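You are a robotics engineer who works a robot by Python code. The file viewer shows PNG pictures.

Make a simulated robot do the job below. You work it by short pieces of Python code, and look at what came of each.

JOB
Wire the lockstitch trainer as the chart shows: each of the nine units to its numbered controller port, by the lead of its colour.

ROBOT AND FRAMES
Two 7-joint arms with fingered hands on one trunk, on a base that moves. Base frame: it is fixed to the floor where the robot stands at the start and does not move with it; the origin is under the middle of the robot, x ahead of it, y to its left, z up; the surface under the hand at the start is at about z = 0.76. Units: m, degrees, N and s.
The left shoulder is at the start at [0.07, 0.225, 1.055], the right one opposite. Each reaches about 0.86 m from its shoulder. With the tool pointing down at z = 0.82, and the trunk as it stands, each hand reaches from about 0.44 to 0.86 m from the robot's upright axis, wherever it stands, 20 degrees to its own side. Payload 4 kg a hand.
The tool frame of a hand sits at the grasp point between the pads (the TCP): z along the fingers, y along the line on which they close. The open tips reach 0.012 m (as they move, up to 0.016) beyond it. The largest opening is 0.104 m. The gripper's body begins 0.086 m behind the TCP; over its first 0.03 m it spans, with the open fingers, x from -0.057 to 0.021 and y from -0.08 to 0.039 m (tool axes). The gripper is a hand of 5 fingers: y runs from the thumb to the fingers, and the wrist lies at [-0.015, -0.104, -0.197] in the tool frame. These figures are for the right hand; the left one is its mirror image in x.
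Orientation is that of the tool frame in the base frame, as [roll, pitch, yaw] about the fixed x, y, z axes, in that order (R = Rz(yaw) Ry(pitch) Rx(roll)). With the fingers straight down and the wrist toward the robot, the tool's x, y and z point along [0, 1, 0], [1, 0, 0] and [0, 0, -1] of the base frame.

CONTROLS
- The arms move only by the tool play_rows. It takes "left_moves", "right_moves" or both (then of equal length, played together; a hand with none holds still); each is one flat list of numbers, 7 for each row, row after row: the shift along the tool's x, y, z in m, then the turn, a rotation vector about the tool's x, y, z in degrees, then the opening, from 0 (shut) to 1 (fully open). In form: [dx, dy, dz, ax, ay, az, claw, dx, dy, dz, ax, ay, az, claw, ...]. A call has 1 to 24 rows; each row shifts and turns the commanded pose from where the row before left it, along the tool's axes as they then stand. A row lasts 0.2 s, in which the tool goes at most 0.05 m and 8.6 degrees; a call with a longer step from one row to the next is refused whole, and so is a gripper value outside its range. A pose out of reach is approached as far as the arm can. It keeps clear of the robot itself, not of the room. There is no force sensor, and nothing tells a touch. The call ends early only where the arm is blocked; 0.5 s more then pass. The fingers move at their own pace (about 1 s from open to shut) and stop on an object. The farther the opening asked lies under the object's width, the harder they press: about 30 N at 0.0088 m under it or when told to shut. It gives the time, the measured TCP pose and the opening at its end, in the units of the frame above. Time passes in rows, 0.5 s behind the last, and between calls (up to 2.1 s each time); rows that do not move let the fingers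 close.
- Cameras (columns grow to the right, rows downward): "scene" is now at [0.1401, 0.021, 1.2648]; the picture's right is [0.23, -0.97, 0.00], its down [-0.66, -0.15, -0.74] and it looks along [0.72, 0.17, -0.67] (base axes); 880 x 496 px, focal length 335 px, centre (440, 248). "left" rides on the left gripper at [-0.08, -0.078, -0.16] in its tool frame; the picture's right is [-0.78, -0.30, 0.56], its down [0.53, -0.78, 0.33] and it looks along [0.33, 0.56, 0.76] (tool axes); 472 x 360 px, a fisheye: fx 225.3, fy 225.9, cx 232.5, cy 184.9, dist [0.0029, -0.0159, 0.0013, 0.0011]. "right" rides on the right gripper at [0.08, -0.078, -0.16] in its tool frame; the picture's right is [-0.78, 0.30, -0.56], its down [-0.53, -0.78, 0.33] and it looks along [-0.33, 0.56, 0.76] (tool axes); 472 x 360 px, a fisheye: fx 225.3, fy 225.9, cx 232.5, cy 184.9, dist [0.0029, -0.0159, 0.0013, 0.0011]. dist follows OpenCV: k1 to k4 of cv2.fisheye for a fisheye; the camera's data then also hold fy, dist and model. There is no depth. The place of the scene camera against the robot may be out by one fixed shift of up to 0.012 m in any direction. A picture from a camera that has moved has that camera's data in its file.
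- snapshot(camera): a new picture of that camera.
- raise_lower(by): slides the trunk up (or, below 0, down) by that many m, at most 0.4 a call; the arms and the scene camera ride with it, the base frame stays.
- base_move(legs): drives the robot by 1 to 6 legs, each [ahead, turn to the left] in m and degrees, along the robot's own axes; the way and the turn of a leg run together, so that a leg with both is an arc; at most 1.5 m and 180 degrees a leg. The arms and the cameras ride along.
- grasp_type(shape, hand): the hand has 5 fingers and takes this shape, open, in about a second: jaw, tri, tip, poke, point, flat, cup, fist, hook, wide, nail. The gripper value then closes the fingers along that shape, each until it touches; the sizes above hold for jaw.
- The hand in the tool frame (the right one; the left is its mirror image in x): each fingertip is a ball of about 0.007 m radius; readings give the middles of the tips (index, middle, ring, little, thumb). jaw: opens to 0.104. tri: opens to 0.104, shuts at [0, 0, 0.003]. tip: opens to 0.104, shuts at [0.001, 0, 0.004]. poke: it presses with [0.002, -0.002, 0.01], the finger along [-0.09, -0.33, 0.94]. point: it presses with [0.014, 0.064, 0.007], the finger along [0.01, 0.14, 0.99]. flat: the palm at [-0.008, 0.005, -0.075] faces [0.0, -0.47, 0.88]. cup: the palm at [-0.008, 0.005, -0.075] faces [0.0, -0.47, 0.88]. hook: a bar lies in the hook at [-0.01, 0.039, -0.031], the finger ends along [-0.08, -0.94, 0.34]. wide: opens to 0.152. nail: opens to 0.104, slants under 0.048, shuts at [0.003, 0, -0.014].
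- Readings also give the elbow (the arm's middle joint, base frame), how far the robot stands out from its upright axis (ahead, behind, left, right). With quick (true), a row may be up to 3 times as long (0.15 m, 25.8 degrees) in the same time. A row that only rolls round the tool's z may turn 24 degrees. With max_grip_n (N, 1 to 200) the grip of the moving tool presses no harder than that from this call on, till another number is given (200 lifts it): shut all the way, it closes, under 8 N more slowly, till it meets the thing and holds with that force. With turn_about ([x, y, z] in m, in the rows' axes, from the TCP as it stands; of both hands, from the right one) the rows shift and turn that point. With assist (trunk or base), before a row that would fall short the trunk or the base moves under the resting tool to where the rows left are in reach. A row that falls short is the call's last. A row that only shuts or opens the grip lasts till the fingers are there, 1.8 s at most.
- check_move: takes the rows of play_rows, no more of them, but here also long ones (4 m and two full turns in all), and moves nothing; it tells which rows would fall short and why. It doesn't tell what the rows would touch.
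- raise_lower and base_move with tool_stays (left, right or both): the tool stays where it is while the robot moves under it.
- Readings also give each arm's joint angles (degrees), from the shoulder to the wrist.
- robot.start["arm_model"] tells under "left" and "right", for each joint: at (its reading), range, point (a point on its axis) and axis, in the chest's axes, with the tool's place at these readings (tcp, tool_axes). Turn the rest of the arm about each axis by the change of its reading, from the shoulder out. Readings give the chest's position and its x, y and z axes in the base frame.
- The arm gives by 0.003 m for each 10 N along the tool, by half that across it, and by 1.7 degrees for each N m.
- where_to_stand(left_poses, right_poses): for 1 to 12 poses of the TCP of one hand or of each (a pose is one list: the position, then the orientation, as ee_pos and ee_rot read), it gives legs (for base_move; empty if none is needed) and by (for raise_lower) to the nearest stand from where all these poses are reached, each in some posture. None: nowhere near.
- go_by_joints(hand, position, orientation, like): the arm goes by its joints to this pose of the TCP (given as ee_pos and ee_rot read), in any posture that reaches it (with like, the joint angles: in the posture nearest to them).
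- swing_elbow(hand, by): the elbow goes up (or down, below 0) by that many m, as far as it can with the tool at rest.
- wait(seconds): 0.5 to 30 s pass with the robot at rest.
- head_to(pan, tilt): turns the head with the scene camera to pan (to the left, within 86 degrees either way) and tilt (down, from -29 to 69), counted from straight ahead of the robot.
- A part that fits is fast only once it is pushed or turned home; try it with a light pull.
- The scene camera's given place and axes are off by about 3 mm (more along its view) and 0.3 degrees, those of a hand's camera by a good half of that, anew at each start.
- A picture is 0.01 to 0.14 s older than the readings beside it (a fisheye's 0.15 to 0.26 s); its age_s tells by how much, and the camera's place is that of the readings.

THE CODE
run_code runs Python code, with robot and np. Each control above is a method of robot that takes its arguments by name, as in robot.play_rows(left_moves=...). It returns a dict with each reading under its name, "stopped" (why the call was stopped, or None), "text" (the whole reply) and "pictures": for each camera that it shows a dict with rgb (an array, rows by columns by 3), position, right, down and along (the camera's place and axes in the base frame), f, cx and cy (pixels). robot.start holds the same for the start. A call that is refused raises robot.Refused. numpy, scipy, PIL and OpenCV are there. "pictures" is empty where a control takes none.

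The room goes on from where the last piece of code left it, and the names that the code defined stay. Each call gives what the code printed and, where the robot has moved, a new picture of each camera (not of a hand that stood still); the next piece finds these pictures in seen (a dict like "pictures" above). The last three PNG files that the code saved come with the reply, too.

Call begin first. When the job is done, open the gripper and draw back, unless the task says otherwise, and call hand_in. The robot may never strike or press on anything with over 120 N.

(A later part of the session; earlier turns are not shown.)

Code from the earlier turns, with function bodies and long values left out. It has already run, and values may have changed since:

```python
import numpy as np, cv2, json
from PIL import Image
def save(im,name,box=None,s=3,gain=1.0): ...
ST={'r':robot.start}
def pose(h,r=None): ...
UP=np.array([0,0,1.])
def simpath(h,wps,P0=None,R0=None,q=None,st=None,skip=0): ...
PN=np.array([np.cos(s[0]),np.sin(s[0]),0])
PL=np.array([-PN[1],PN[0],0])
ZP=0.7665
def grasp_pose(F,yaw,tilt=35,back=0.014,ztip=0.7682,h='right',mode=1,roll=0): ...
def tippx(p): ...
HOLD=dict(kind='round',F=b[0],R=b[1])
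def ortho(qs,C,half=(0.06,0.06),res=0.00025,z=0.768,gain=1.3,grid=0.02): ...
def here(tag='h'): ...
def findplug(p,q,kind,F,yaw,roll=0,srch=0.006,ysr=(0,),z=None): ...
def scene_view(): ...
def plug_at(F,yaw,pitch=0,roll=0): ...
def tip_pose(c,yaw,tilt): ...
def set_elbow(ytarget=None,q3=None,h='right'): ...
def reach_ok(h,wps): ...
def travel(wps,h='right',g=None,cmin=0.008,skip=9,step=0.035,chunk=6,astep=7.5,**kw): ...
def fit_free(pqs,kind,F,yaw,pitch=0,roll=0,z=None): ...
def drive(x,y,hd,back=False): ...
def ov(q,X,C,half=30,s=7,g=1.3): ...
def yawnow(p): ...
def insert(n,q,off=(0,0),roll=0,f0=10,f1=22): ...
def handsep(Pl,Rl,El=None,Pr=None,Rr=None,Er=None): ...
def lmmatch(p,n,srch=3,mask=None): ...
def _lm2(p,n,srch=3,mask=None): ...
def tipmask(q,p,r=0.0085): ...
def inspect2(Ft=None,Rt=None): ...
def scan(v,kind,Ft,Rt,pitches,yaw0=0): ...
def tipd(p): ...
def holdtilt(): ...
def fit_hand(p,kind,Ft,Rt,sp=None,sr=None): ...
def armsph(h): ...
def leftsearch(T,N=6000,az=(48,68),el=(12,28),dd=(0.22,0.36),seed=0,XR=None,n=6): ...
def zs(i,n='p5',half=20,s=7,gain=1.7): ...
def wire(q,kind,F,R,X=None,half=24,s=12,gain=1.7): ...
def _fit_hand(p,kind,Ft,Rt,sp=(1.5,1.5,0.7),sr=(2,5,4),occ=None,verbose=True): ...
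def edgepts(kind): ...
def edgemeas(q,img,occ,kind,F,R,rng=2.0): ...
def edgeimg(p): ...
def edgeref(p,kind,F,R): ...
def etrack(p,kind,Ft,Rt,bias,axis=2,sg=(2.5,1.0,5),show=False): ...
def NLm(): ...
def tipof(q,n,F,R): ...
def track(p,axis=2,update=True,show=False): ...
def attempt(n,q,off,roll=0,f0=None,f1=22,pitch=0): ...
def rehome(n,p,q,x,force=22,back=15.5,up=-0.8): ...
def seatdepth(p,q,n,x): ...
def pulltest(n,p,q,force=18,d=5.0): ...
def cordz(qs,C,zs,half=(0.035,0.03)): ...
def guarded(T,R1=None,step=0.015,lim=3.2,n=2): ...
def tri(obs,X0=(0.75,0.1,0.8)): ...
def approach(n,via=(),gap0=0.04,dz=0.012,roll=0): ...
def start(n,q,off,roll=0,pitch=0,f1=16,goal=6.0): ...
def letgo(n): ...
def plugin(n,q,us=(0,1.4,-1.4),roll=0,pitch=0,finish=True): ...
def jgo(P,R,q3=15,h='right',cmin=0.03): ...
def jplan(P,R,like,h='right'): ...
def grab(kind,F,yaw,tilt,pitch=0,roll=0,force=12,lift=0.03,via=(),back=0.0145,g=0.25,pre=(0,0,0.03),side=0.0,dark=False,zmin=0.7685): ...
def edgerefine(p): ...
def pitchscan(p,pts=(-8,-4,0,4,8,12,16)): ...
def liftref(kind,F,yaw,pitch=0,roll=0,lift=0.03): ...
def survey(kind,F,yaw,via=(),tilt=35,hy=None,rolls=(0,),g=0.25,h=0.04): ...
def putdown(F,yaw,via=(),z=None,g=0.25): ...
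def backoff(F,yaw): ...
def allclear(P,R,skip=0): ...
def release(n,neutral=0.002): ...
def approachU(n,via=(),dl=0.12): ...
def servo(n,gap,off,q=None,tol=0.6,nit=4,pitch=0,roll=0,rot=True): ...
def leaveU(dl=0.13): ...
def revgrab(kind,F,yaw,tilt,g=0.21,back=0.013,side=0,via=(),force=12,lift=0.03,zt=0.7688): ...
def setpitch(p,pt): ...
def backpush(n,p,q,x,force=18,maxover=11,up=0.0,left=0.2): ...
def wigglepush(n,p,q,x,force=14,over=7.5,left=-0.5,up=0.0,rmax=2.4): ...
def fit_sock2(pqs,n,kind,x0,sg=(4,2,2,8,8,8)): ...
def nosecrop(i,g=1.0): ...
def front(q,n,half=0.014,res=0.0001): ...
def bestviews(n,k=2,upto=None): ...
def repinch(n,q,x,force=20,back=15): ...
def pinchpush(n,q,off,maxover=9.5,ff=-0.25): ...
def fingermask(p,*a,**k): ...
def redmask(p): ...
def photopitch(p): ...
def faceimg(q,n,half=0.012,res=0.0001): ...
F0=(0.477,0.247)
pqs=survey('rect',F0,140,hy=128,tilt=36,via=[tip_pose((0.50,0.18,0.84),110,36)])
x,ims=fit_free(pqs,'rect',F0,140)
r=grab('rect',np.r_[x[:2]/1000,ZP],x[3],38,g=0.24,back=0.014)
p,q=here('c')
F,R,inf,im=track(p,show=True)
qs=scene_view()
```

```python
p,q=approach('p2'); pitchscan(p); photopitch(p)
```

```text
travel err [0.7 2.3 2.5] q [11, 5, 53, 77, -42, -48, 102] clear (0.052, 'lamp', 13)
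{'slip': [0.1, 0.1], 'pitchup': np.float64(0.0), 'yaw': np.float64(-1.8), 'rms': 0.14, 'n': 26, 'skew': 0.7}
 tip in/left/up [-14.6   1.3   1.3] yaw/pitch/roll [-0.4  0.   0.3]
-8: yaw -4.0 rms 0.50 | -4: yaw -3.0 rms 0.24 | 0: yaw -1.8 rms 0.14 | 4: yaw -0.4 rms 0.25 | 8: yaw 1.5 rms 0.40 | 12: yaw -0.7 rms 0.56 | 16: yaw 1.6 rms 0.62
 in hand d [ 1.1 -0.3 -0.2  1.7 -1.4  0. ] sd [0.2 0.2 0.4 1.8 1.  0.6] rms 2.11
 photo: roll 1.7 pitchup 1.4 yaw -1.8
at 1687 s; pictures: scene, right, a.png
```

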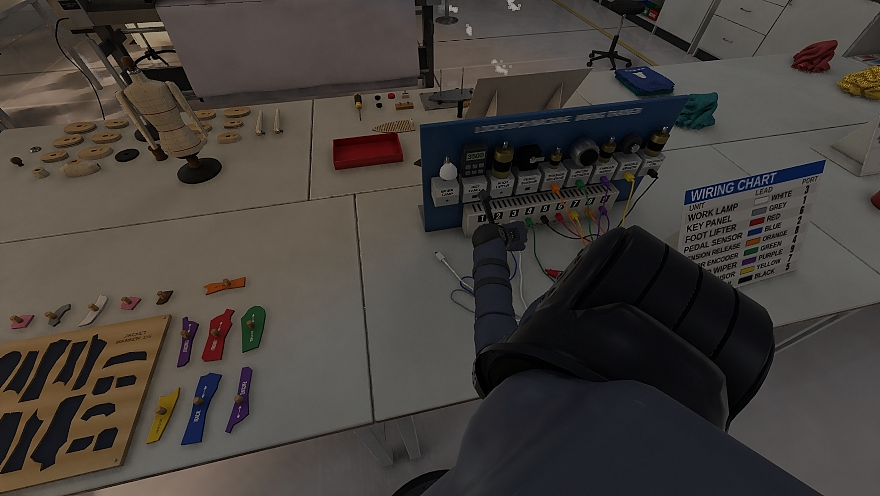

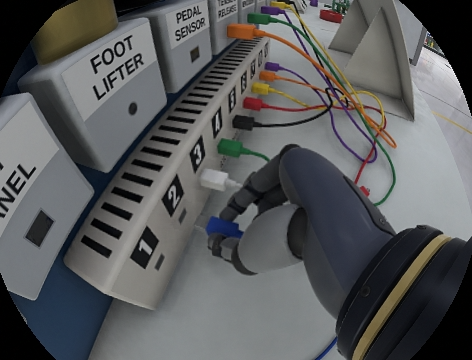

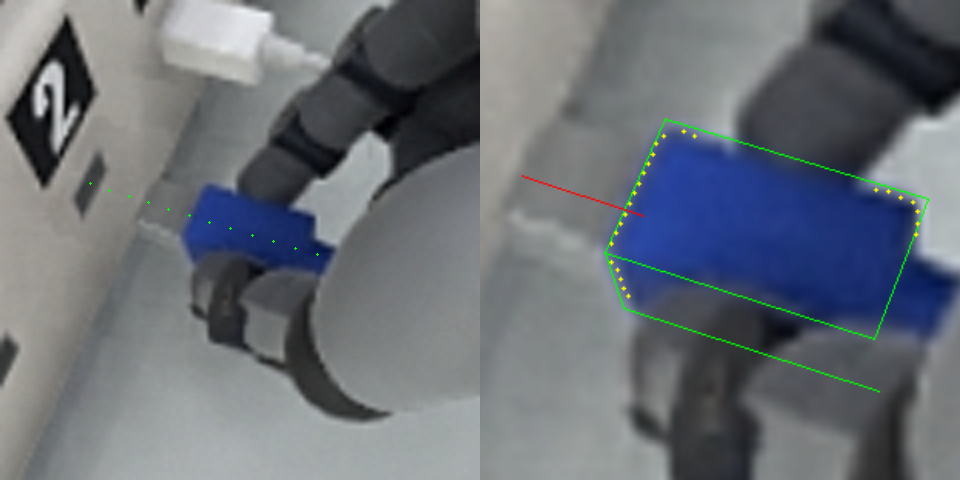

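```python
r=plugin('p2',q,us=((-0.2,0),(-0.8,-1.4),(0.4,1.4)))
```

```text
try (-0.2, 0)
  servo tip [-4.4 -0.5  0.9] ang 0.3 lm 15 {'slip': [0.2, 0.1], 'pitchup': 0.0, 'yaw': -1.4, 'rms': 0.46, 'n': 26.0, 'skew': 0.6} (0.046, 'lamp', 13)
  servo tip [-2.9 -0.6 -0.2] ang 0.3 lm 16 {'slip': [0.1, 0.1], 'pitchup': 0.0, 'yaw': -1.4, 'rms': 0.29, 'n': 26.0, 'skew': 0.6} (0.046, 'lamp', 13)
  in -1:-1.7/-1.7(-0.9,-0.2)y-1 1:-1.1/-1.1(-0.1,-0.5)y-2 3:1.1/1.1(-0.2,-0.9)y-2 5:3.5/3.0(-0.5,0.3)y-2 8:4.0/3.5(0.0,0.6)y1 10:6.8/6.0(-0.1,0.3)y1 {'slip': [-0.6, -0.6], 'pitchup': np.float64(0.0), 'yaw': np.float64(0.7), 'rms': 0.18, 'n': 25, 'skew': 0.0}
 free in socket [-5.6 -0.8  0.   2.6]
 shut w 0.0 tips [0.0058 0.0054 0.0055] [ 0.003  -0.0093  0.0027]
  cmd -37.1 hand [-39.3  -0.2   0.3] plug [-5.4  0.2  0.  -2.3] tips [ 3.1 15.4  1.3]
  cmd -34.9 hand [-39.   -0.2   0.4] plug [-4.8 -0.1  0.  -1.1] tips [ 1.8 14.3  2.6]
  cmd -32.7 hand [-38.   -0.6  -0.2] plug [-4.7 -0.1  0.  -0.4] tips [ 2.3 14.6  2.1]
  cmd -30.5 hand [-37.3  -0.6  -1. ] plug [-4.6  0.1  0.  -0.2] tips [ 2.3 14.6  2.1]
  cmd -28.3 hand [-35.3  -0.8  -1.1] plug [-3.3  0.1  0.   0.6] tips [ 3.7 14.2  2.1]
  cmd -26.1 hand [-33.2  -0.8  -0.4] plug [-0.3  0.   0.   0.7] tips [ 3.7 14.2  2.1]
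  cmd -23.9 hand [-31.9  -0.8  -0.2] plug [0.3 0.  0.  1. ] tips [ 3.7 14.2  2.1]
  cmd -21.7 hand [-31.3  -0.5  -0.1] plug [0.3 0.  0.  0.8] tips [ 3.7 14.2  2.1]
 seated p2 body front in/left/up [0.7 0.1 0. ] ang [ 0.8 -0.8  2.8] rms 2.24
 edge depth [ 0.2 -0.   0.   0.8]
 shut w 0.0111 tips [0.002  0.0122 0.0043] [-0.0002 -0.0123  0.0029]
 pull: before 0.1 under pull 0.1, hand -18.5 (cmd -20.8)
 seated p2 body front in/left/up [-0.3  0.2 -0. ] ang [2.1 4.8 0.9] rms 2.18
RESULT p2 seated
at 1722 s; pictures: scene, right, c.png, b.png, a.png
```

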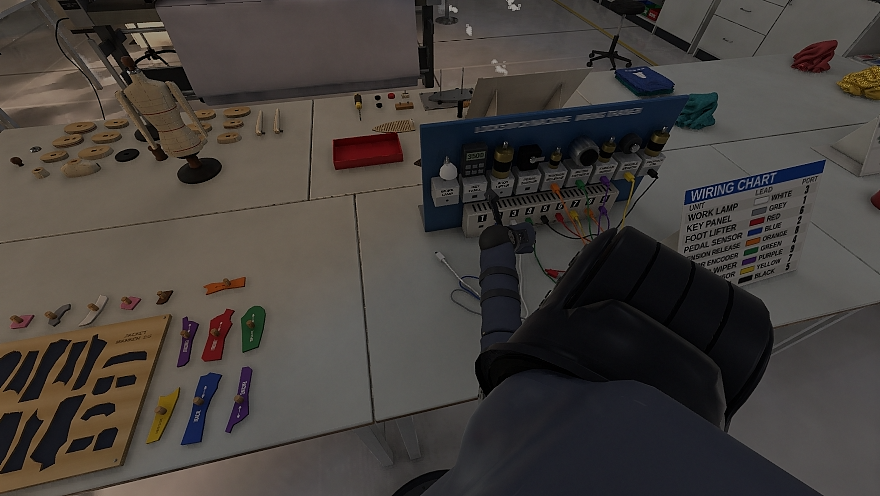

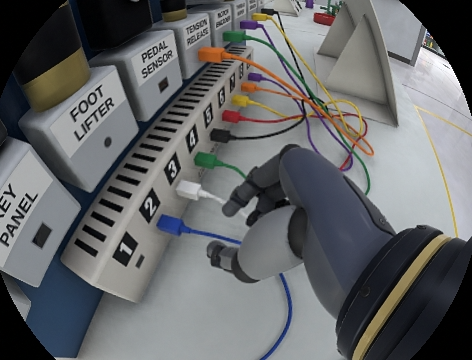

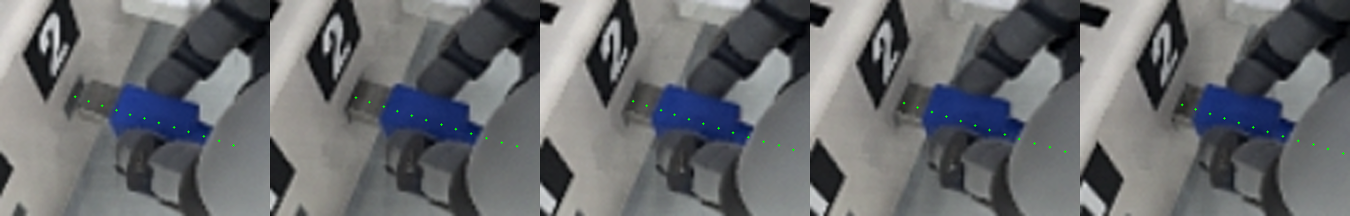

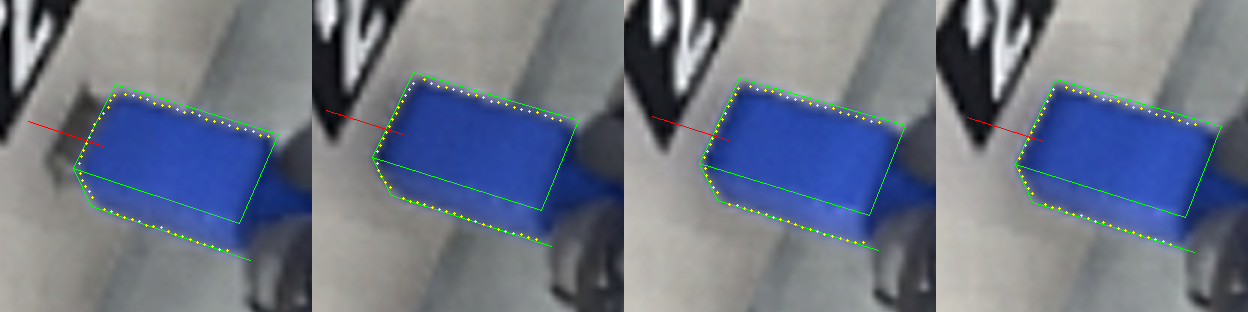

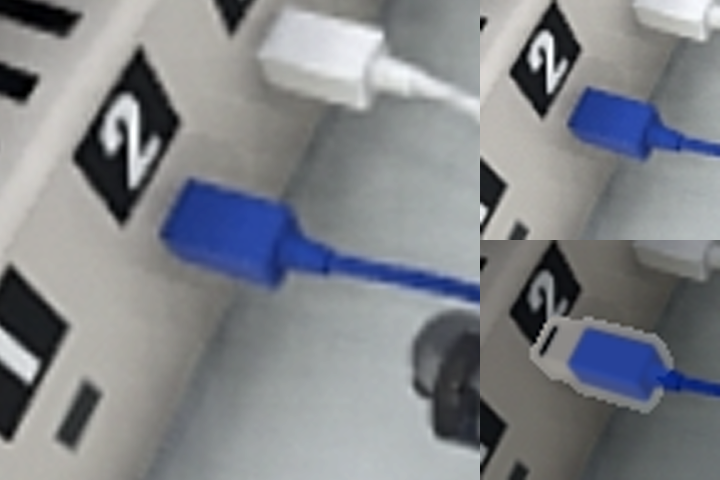

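```python
P,R=pose('right')
travel([(P+UP*0.025-PN*0.04+PL*0.0,R),tip_pose((0.62,0.21,0.89),30,35)]); p1,q1=here('o1')
travel([tip_pose((0.57,0.15,0.87),60,35)]); p2,q2=here('o2')
Image.fromarray(np.hstack([p1['rgb'],p2['rgb']])).save('a.png')
Image.fromarray(ortho([q2],(0.62,0.27),(0.23,0.2),0.00045,grid=0.05,gain=1.1)).save('b.png')
```

```text
travel err [-1.3 -0.4 -0.9] q [-47, 9, 43, 120, 0, -49, 98] clear (0.152, 'table', 9)
 travel err [1.1 1.7 0.3] q [-66, 17, 47, 103, 76, -16, 25] clear (0.134, 'table', 9)
at 1728 s; pictures: scene, right, a.png, b.png
```

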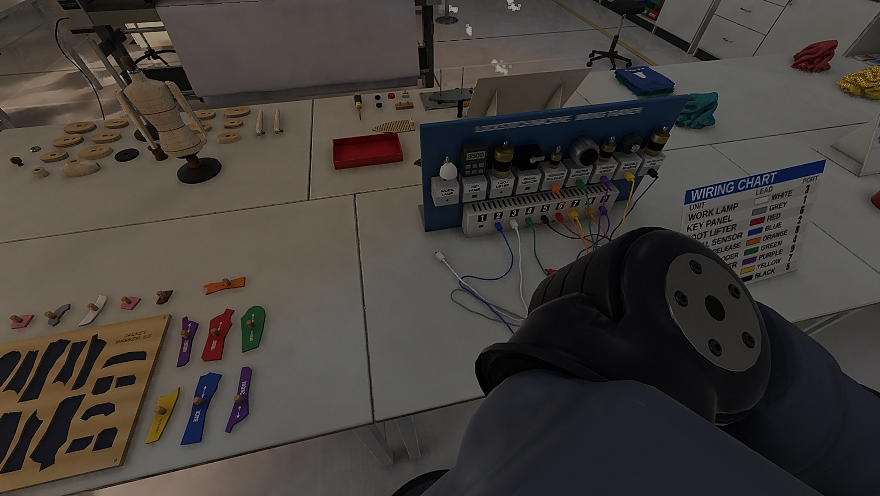

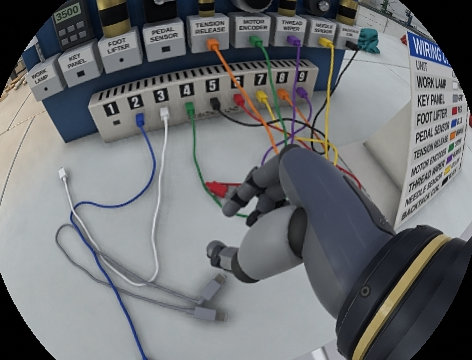

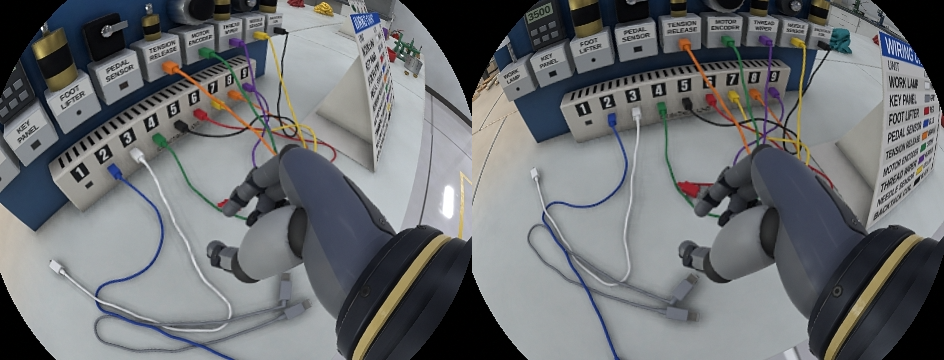

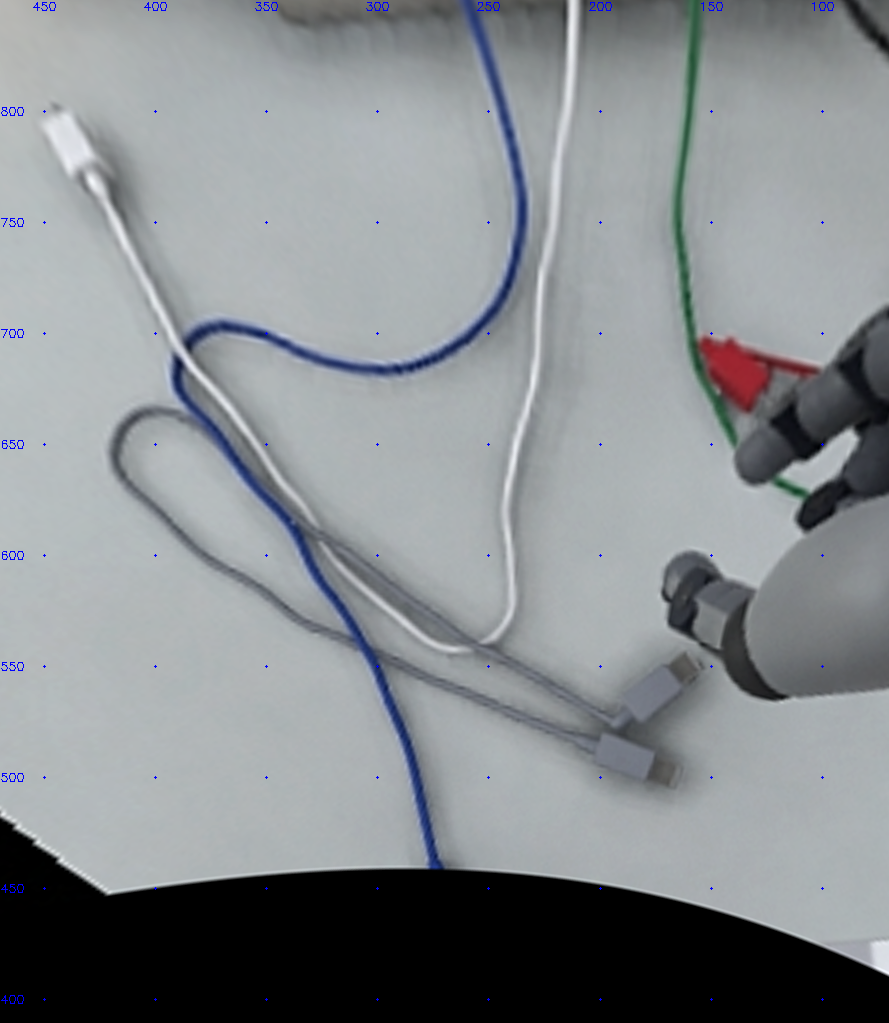

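```python
F0=(0.545,0.168)
P,R=grasp_pose(np.r_[F0,ZP],-52,40)
w=[tip_pose((0.58,0.20,0.88),20,38),tip_pose((0.54,0.22,0.86),-30,40),(P+UP*0.03,R),(P,R)]
print(simpath('right',w,skip=9), reach_ok('right',w))
```

```text
{'ok': np.True_, 'margin': 7, 'jump': 20, 'clear': (0.024, 'table', 9), 'q': array([-10.,  -6.,  45.,  92., -49., -91., 157.])} (True, 'every row is in reach\nright ')
at 1728 s; pictures: scene
```

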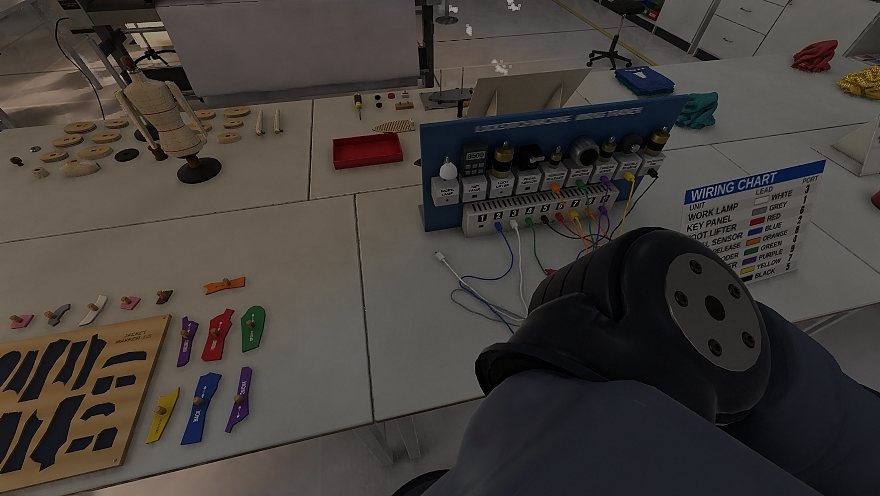

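```python
pqs=survey('rect',F0,-52,hy=-38,tilt=38,via=[tip_pose((0.58,0.20,0.88),20,38)])
x,ims=fit_free(pqs,'rect',F0,-52); Image.fromarray(np.hstack(ims)).save('a.png')
```

```text
travel err [-2.2  0.9  0.3] q [68, -13, 145, 111, 41, 1, -24] clear (0.081, 'table', 9)
 travel err [ 0.4 -1.7 -0.3] q [64, -8, 147, 110, 17, -5, -1] clear (0.065, 'table', 9)
 free fit [547.  163.9 761.6 -50.1  -2.2  -2.6] sd [0.1 0.4 0.7 0.4 1.  1.9] rms 1.04
at 1738 s; pictures: scene, right, b.png, a.png
```

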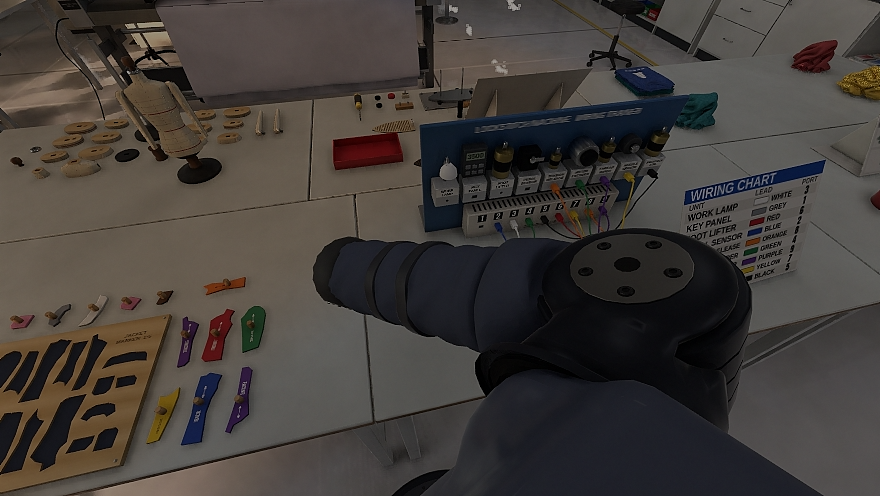

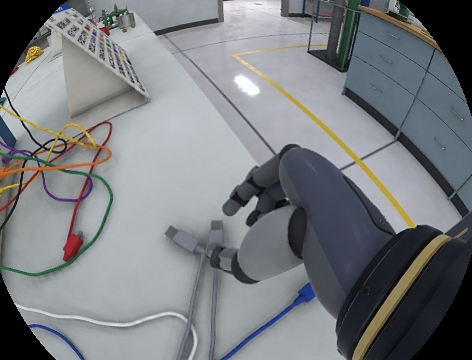

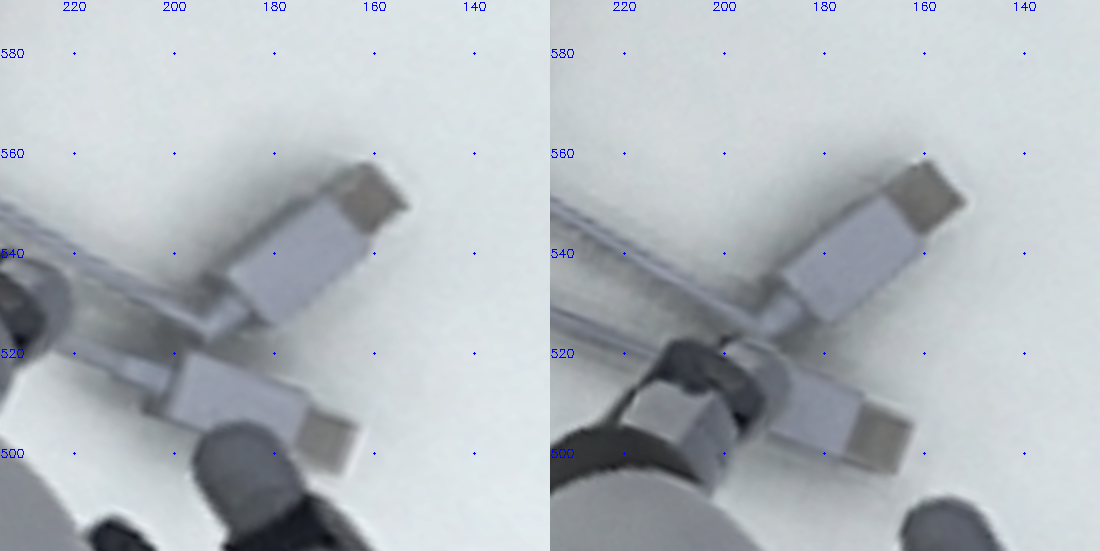

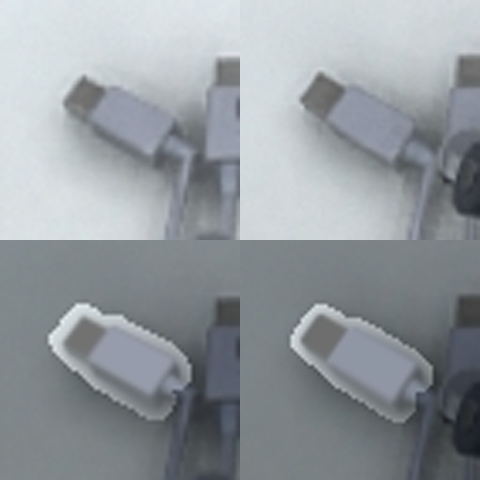

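```python
print([q.get('n') for p,q in pqs], ST['r']['right_elbow'] if 'right_elbow' in ST['r'] else [k for k in ST['r']])
p,q=pqs[1]; F,yw,im=findplug(p,q,'rect',(0.5465,0.1655),-51)
r=grab('rect',F,yw,39,g=0.22,back=0.014,dark=True)
if r:
    p,q=r; pitchscan(p); photopitch(p)
```

```text
[0, 0] [0.466, 0.6006, 1.1494]
 plug [546.6 166.4 -50.5] sd [0.14 0.18 0.47] rms 1.03
 travel err [1.3 0.  3. ] q [65, 2, 146, 96, 17, 11, -1] clear (0.045, 'table', 9)
 refit [546.7 167.3 -50.8] rms 1.2
 off [-0.1 -0.7  0.8]
 shut w 0.0114 tips [0.0006 0.0131 0.0034] [ 0.0013 -0.0129  0.0032]
 refit [545.8 166.8 -50.8] rms 1.15
 tips rel. plug [[-13.1, -13.3, 3.1], [-12.8, 12.7, 3.7]]
 in hand d [ 0.1 -0.8 -0.  -0.   0.1  2.2] sd [0.1 0.2 0.1 0.5 0.3 0.4] rms 1.38
 edge refine [-0.1  0.4 -1.2] 0.64
 bias [-0.4 -0.4 -0.1  0.   1.5]
 hold F [ 8.8  0.  14.1] tilt 39.3
-8: yaw -4.1 rms 0.61 | -4: yaw -2.6 rms 0.62 | 0: yaw -1.3 rms 0.48 | 4: yaw 0.7 rms 0.43 | 8: yaw 2.7 rms 0.59 | 12: yaw 4.8 rms 0.74 | 16: yaw 6.8 rms 0.87
 in hand d [ 0.5 -0.5 -0.2 -0.   2.4  0.4] sd [0.2 0.2 0.5 1.5 1.  0.6] rms 1.34
 photo: roll -0.0 pitchup -2.4 yaw 0.4
at 1744 s; pictures: scene, right, b.png, a.png
```

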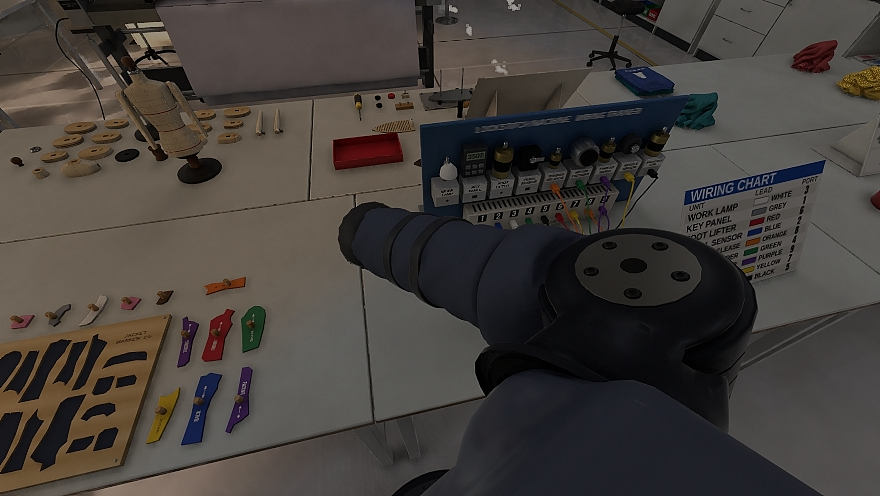

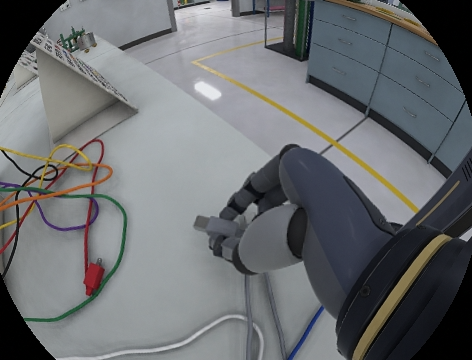

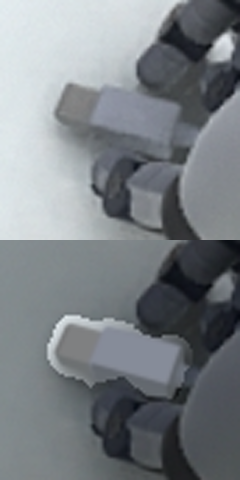

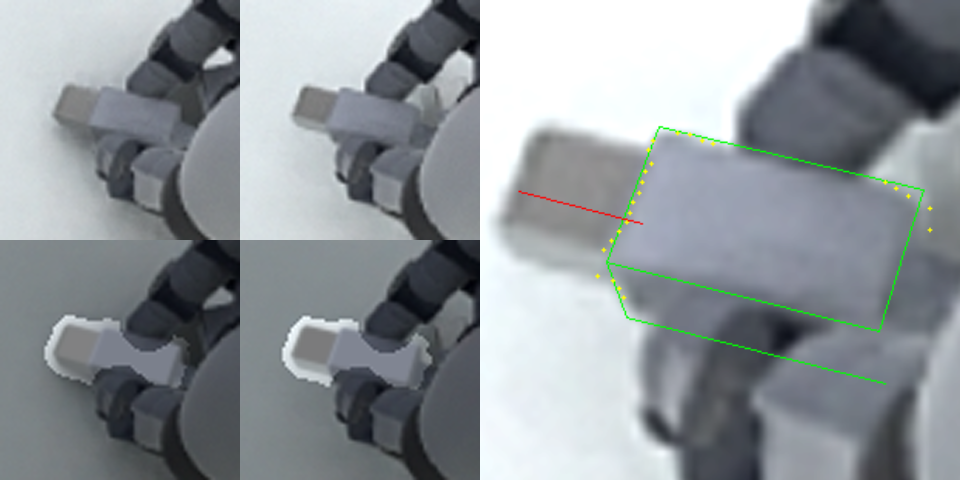

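```python
travel([plug_at((0.56,0.19,0.85),-40),plug_at((0.62,0.26,0.89),0)],step=0.03,chunk=4)
p,q=here('c'); F,R,inf,im=track(p,show=True); print(inf); pitchscan(p); print(ST['r']['right_elbow'])
save(p['rgb'],'a.png',None,2.2,1.1)
```

```text
travel err [-1.4 -0.8 -1.6] q [73, -12, 141, 124, 24, -35, -34] clear (0.12, 'table', 9)
{'slip': [1.5, -0.1], 'pitchup': np.float64(-0.0), 'yaw': np.float64(-2.0), 'rms': 0.68, 'n': 24, 'skew': 0.1}
-8: yaw -5.8 rms 0.54 | -4: yaw -4.2 rms 0.54 | 0: yaw -2.0 rms 0.63 | 4: yaw -0.0 rms 0.77 | 8: yaw 1.9 rms 0.84 | 12: yaw 3.7 rms 0.70 | 16: yaw 5.4 rms 0.81
[0.4665, 0.6278, 1.202]
at 1748 s; pictures: scene, right, a.png
```

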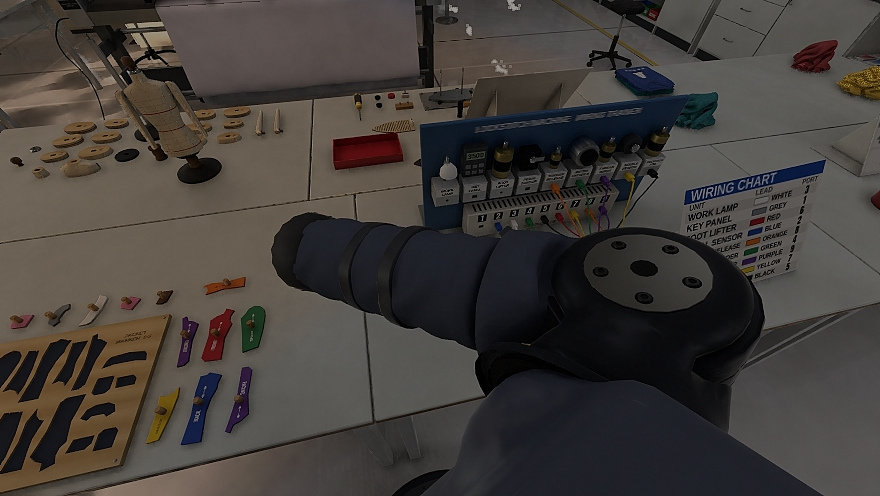

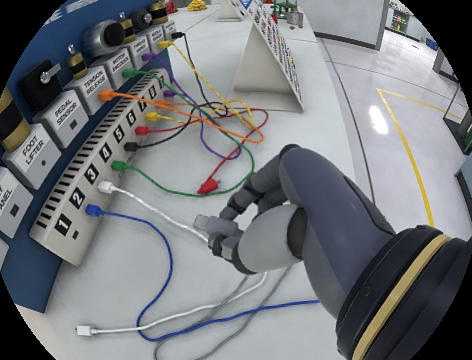

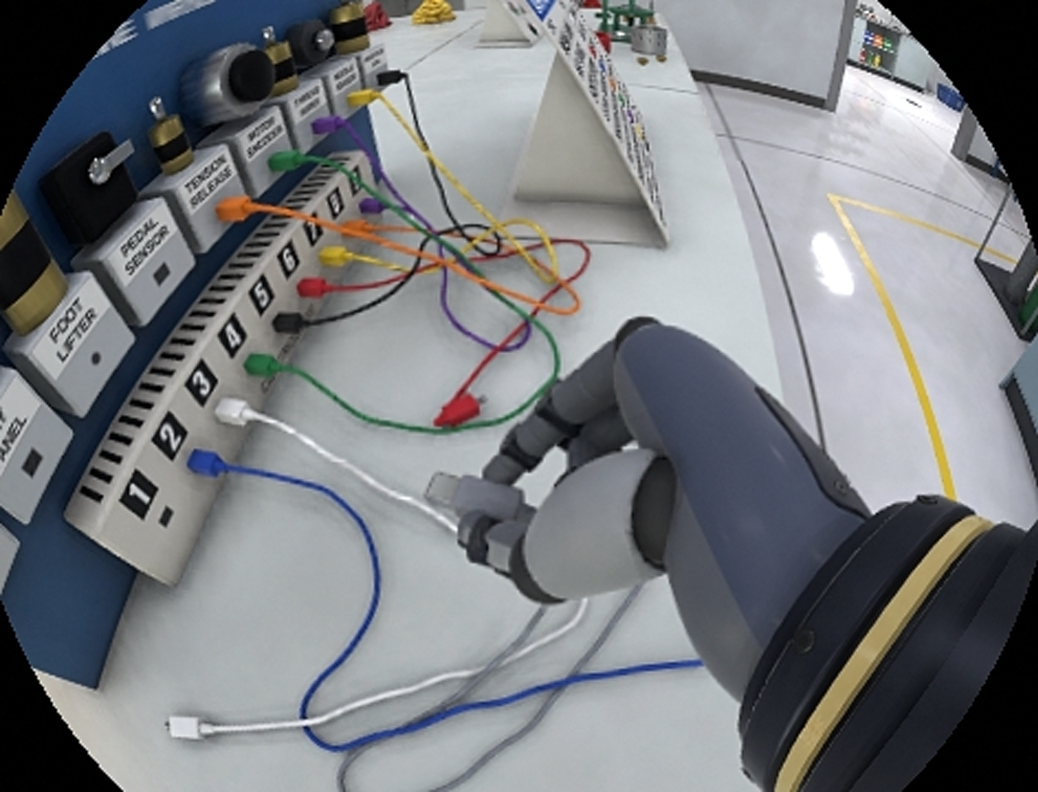

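```python
HOLD.update(F=HOLD['Fr'],R=HOLD['Rr'])
w=[plug_at((0.70,0.30,0.85),8),plug_at((0.775,0.315,0.797),8),plug_at((0.775,0.315,0.767),8)]
print(simpath('right',w,skip=9))
r=putdown((0.775,0.315),8,via=w[:1]); print(ST['r']['right_elbow'])
Image.fromarray(r[1][0]['rgb']).save('a.png')
```

```text
{'ok': np.True_, 'margin': 9, 'jump': 8, 'clear': (0.027, 'table', 9), 'q': array([ 56.,  -7., 124.,  79.,  32.,  -8., -40.])}
 travel err [ 0.6 -0.6  0.8] q [64, -1, 137, 81, 53, -16, -74] clear (0.035, 'table', 9)
[0.5034, 0.5845, 1.1847]
at 1757 s; pictures: scene, right, b.png, a.png
```

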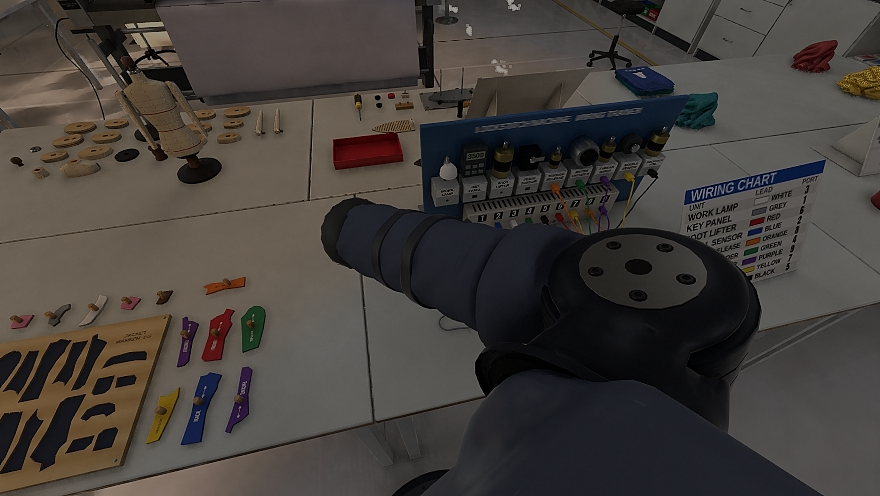

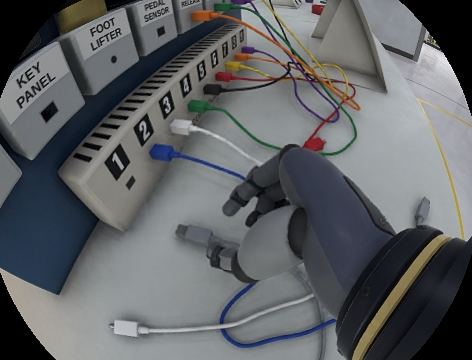

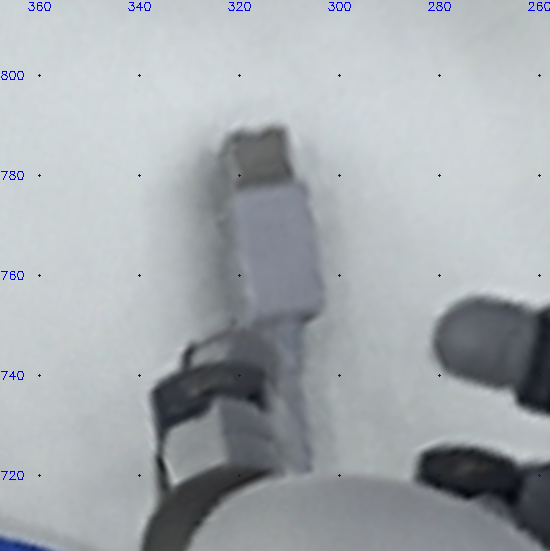

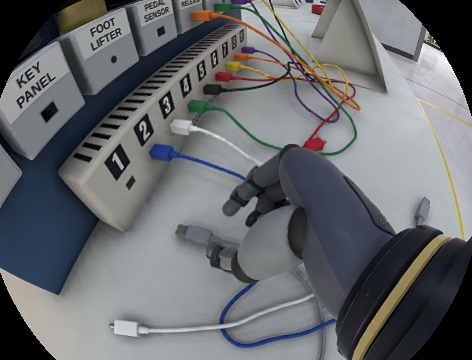

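```python
P,R=pose('right')
travel([(P+UP*0.05-PN*0.04,R),tip_pose((0.66,0.27,0.93),15,35)],chunk=4)
for q3 in (115,90,65,45): set_elbow(q3=q3)
print(pose('right')[0])
```

```text
travel err [-2.2 -0.   0. ] q [90, 6, 142, 127, 13, -49, -62] clear (0.164, 'table', 9)
 to [ 65. -17. 119. 127.  -5. -46. -14.] mid dev [  2. -13.   5.]
 now [ 86.   0. 138. 127.  10. -48. -52.] [0.5285, 0.5893, 1.2673]
 to [ 62. -18. 117. 127.  -7. -47.  -9.] mid dev [  2. -11.   5.]
 now [ 84.  -2. 136. 127.   8. -47. -48.] [0.522, 0.5992, 1.2542]
 to [  4. -18.  63. 126. -23. -64.  62.] mid dev [ 30. -82.  69.]
 now [-18.  -2.  44. 127. -20. -74.  89.] [0.2149, 0.3204, 0.9871]
 to [-16.  -3.  45. 127. -21. -73.  87.] mid dev [ 0. -0.  0.]
 now [-17.  -2.  44. 127. -20. -74.  89.] [0.2123, 0.3223, 0.9874]
[0.6557 0.2691 0.9332]
at 1765 s; pictures: scene, right
```

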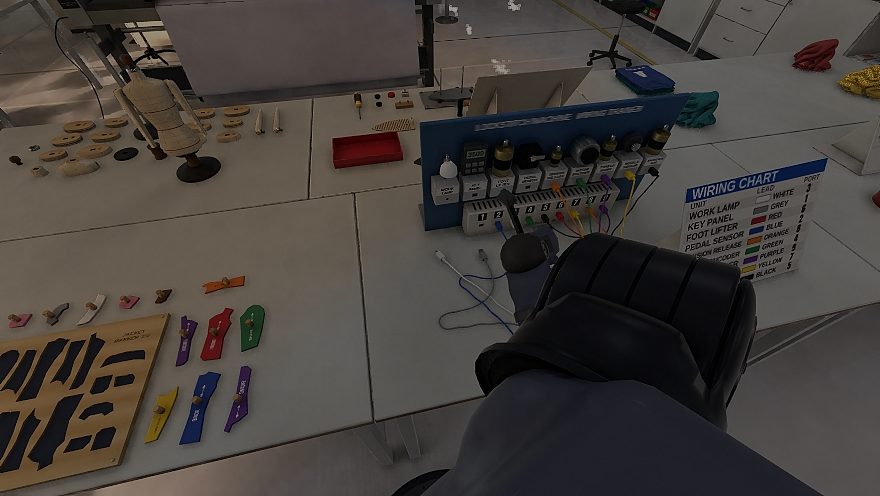

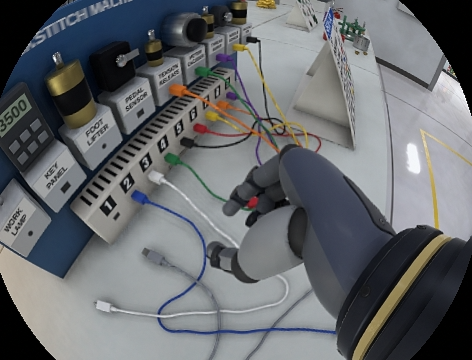

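```python
F0=(0.777,0.315)
pqs=survey('rect',F0,8,hy=8,tilt=39)
x,ims=fit_free(pqs,'rect',F0,8); Image.fromarray(np.hstack(ims)).save('c.png')
r=grab('rect',np.r_[x[:2]/1000,ZP],x[3],40,g=0.24,back=0.015,dark=True)
if r:
    p,q=r; pitchscan(p); photopitch(p)
```

```text
travel err [ 2.3 -0.5 -0.2] q [-14, 14, 16, 99, -34, -74, 132] clear (0.079, 'table', 9)
 travel err [-1.7 -0.1  0.5] q [-15, 16, 20, 95, -31, -69, 132] clear (0.065, 'table', 9)
 free fit [776.7 315.8 766.4   9.6  -2.3   2.3] sd [0.3 0.2 0.6 0.5 0.9 1.5] rms 0.88
 travel err [ 1.3 -0.2  0.1] q [-9, 18, 18, 84, -32, -63, 134] clear (0.041, 'table', 9)
 refit [776.7 315.9   9.5] rms 1.43
 off [-1.1  0.1  1.2]
 off [ 0.1 -0.1  1. ]
 shut w 0.0172 tips [0.0011 0.011  0.0027] [ 0.0024 -0.0127  0.0019]
 refit [776.1 316.1   7.4] rms 1.48
 tips rel. plug [[-13.9, -12.2, 2.9], [-14.5, 13.9, 4.0]]
 in hand d [ 0.4 -0.2 -0.   0.2  0.2  2.3] sd [0.1 0.1 0.1 0.5 0.3 0.3] rms 1.47
 edge refine [-0.4  0.2 -0.6] 0.64
 bias [-0.4 -0.3 -0.6 -0.7  0.3]
 hold F [10.  -1.  14.2] tilt 40.5
-8: yaw -3.4 rms 0.71 | -4: yaw -1.8 rms 0.67 | 0: yaw -0.0 rms 0.64 | 4: yaw 1.6 rms 0.68 | 8: yaw 3.3 rms 0.72 | 12: yaw 5.3 rms 0.70 | 16: yaw 7.1 rms 0.71
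 in hand d [ 0.7 -0.3 -0.1  1.4  5.4 -1.8] sd [0.2 0.2 0.4 1.4 0.7 0.4] rms 1.41
 photo: roll 1.4 pitchup -5.4 yaw -1.8
at 1777 s; pictures: scene, right, c.png, b.png, a.png
```

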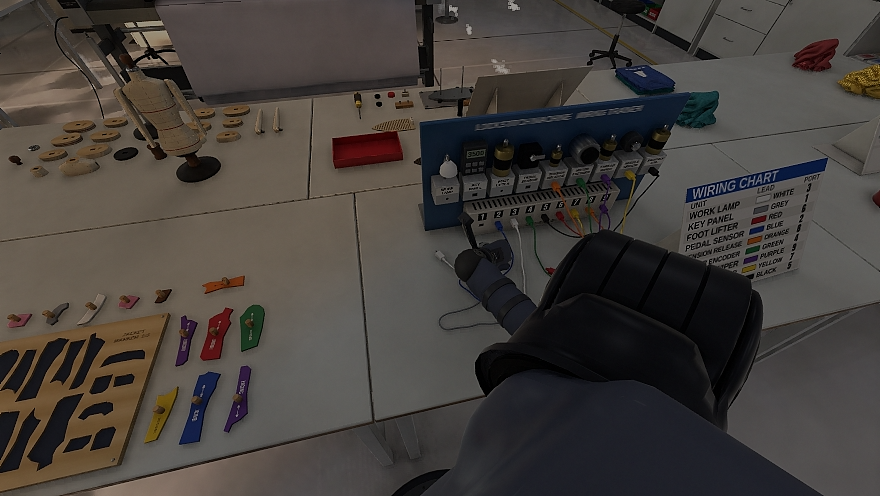

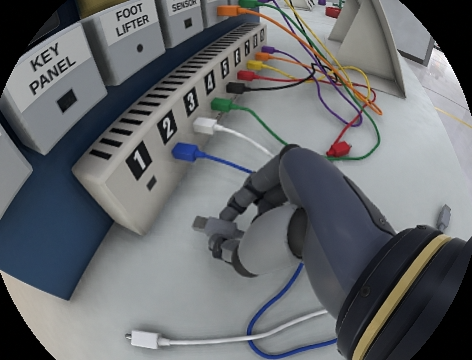

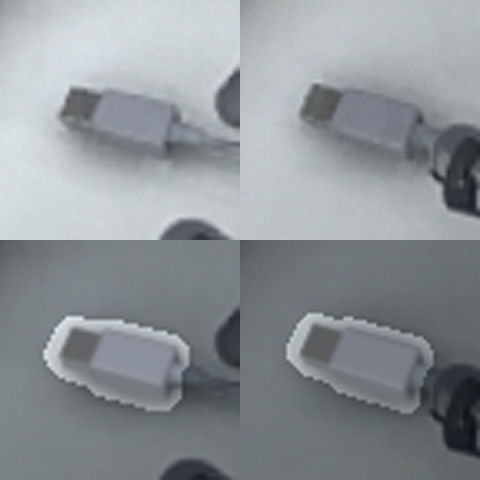

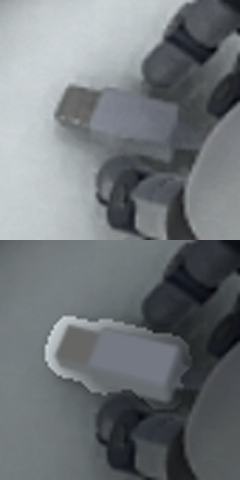

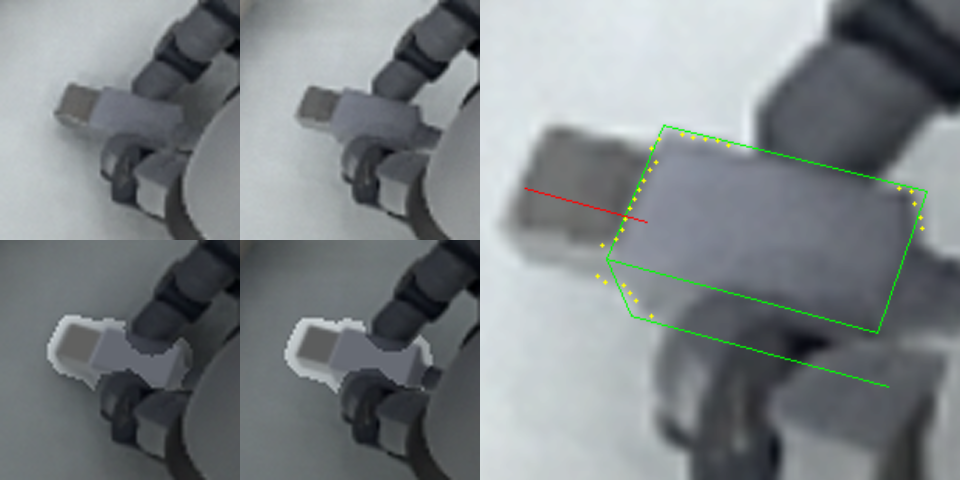

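```python
p,q=approach('p1',dz=0.004); pitchscan(p); photopitch(p); print(allclear(*pose('right'),9))
```

```text
travel err [-3.2  0.   2.8] q [-3, 20, 20, 80, -31, -66, 132] clear (0.05, 'lamp', 13)
{'slip': [-0.0, -0.3], 'pitchup': np.float64(-0.0), 'yaw': np.float64(-1.9), 'rms': 0.36, 'n': 21, 'skew': 1.8}
 tip in/left/up [-18.4  -0.1   1.6] yaw/pitch/roll [-1.7  0.1  0.1]
-8: yaw -5.3 rms 0.41 | -4: yaw -3.6 rms 0.36 | 0: yaw -2.0 rms 0.36 | 4: yaw -0.5 rms 0.46 | 8: yaw 1.2 rms 0.51 | 12: yaw -0.7 rms 0.58 | 16: yaw 4.7 rms 0.50
 in hand d [ 0.7 -0.1  0.1  8.  17.4 -6.6] sd [0.2 0.2 0.4 2.  1.  0.7] rms 1.36
 photo: roll 8.3 pitchup -17.3 yaw -8.5
{'lamp': (0.05, 13)}
at 1778 s; pictures: scene, right, a.png
```

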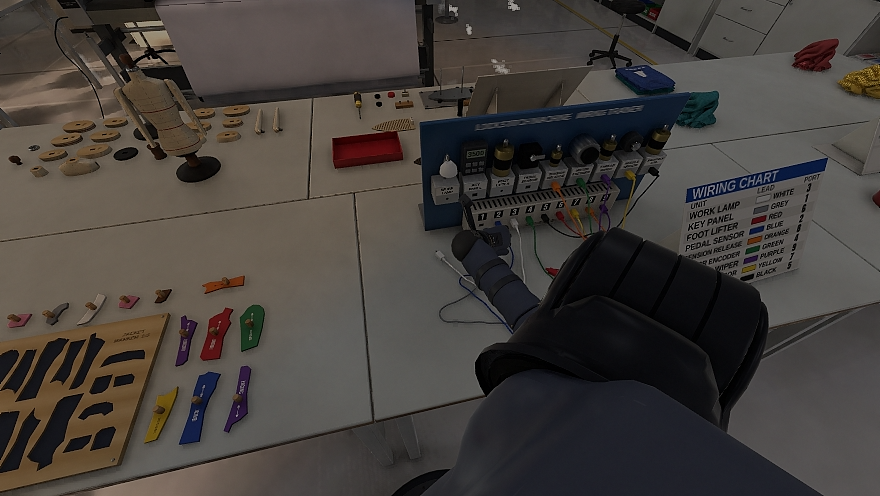

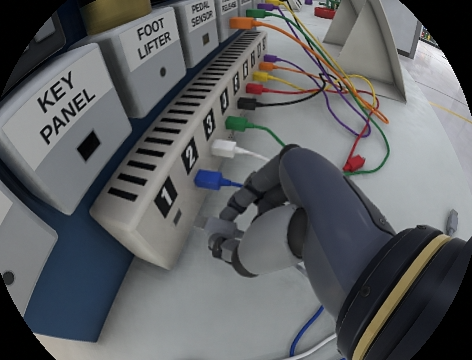

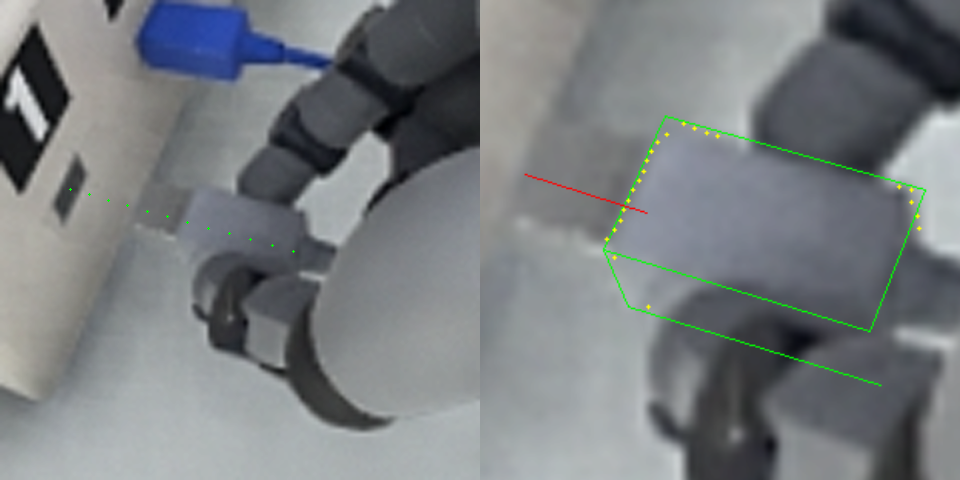

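```python
r=plugin('p1',q,us=((-0.2,0),(-0.8,-1.4),(0.4,1.4)))
```

```text
try (-0.2, 0)
  servo tip [-5.7  0.1  0.3] ang 0.2 lm 13 {'slip': [-0.0, 0.0], 'pitchup': -0.0, 'yaw': -0.0, 'rms': 0.5, 'n': 24.0, 'skew': 0.9} (0.038, 'lamp', 13)
  servo tip [-1.6 -0.2 -0.5] ang 0.3 lm 15 {'slip': [-0.0, 0.1], 'pitchup': 0.0, 'yaw': 0.1, 'rms': 0.39, 'n': 24.0, 'skew': 0.9} (0.035, 'lamp', 13)
  in 0:-1.6/-1.6(1.1,-0.1)y2 2:0.7/0.5(0.3,0.1)y1 4:3.1/2.7(-0.4,0.2)y2 7:3.9/4.7(0.3,-0.2)y9 10:7.1/6.8(0.2,0.9)y2 {'slip': [-0.3, -0.3], 'pitchup': np.float64(-0.0), 'yaw': np.float64(1.9), 'rms': 0.56, 'n': 23, 'skew': 0.4}
 free in socket [-6.  -0.6  0.   1.6]
 shut w 0.0 tips [0.0014 0.0067 0.0055] [-0.0002 -0.0102  0.003 ]
  cmd -38.3 hand [-40.3  -1.1   0. ] plug [-5.3 -0.1  0.  -0.5] tips [ 3.9 15.4  2.5]
  cmd -36.1 hand [-39.4  -0.3  -0.4] plug [-5.2  0.5  0.  -1.5] tips [ 3.7 15.7  1.4]
  cmd -33.9 hand [-39.   -0.4  -0.6] plug [-5.1  0.5  0.  -1.7] tips [ 3.7 15.7  1.4]
  cmd -31.7 hand [-38.3  -0.1  -0.2] plug [-4.5  0.5  0.  -2.1] tips [ 2.4 15.7  1.6]
  cmd -29.5 hand [-37.6   0.1   0.2] plug [-4.2  0.3  0.  -2.6] tips [ 2.7 14.8  1.2]
  cmd -27.3 hand [-35.   -1.3  -0.4] plug [-2.3  0.2  0.  -0.5] tips [ 2.7 14.8  1.2]
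  cmd -25.1 hand [-32.6  -1.5  -0.3] plug [-2.7  0.   0.  -0.1] tips [ 2.7 14.8  1.2]
  cmd -22.9 hand [-32.   -1.8  -0.1] plug [-2.7 -0.   0.   0.4] tips [ 4.3 14.2  1.9]
  cmd -20.7 hand [-31.2  -1.7  -0.5] plug [-2.7  0.1  0.   0.7] tips [ 4.3 14.2  1.9]
  cmd -18.5 hand [-30.6  -1.9  -0.9] plug [-2.9  0.2  0.   1.2] tips [ 4.6 13.8  0.9]
 seated p1 body front in/left/up [ 0.3 -0.8 -0.1] ang [-2.1  0.2  3.1] rms 2.23
 edge depth [-2.6  0.   0.  -0.1]
RESULT p1 CHECK
at 1803 s; pictures: scene, right, c.png, b.png, a.png
```

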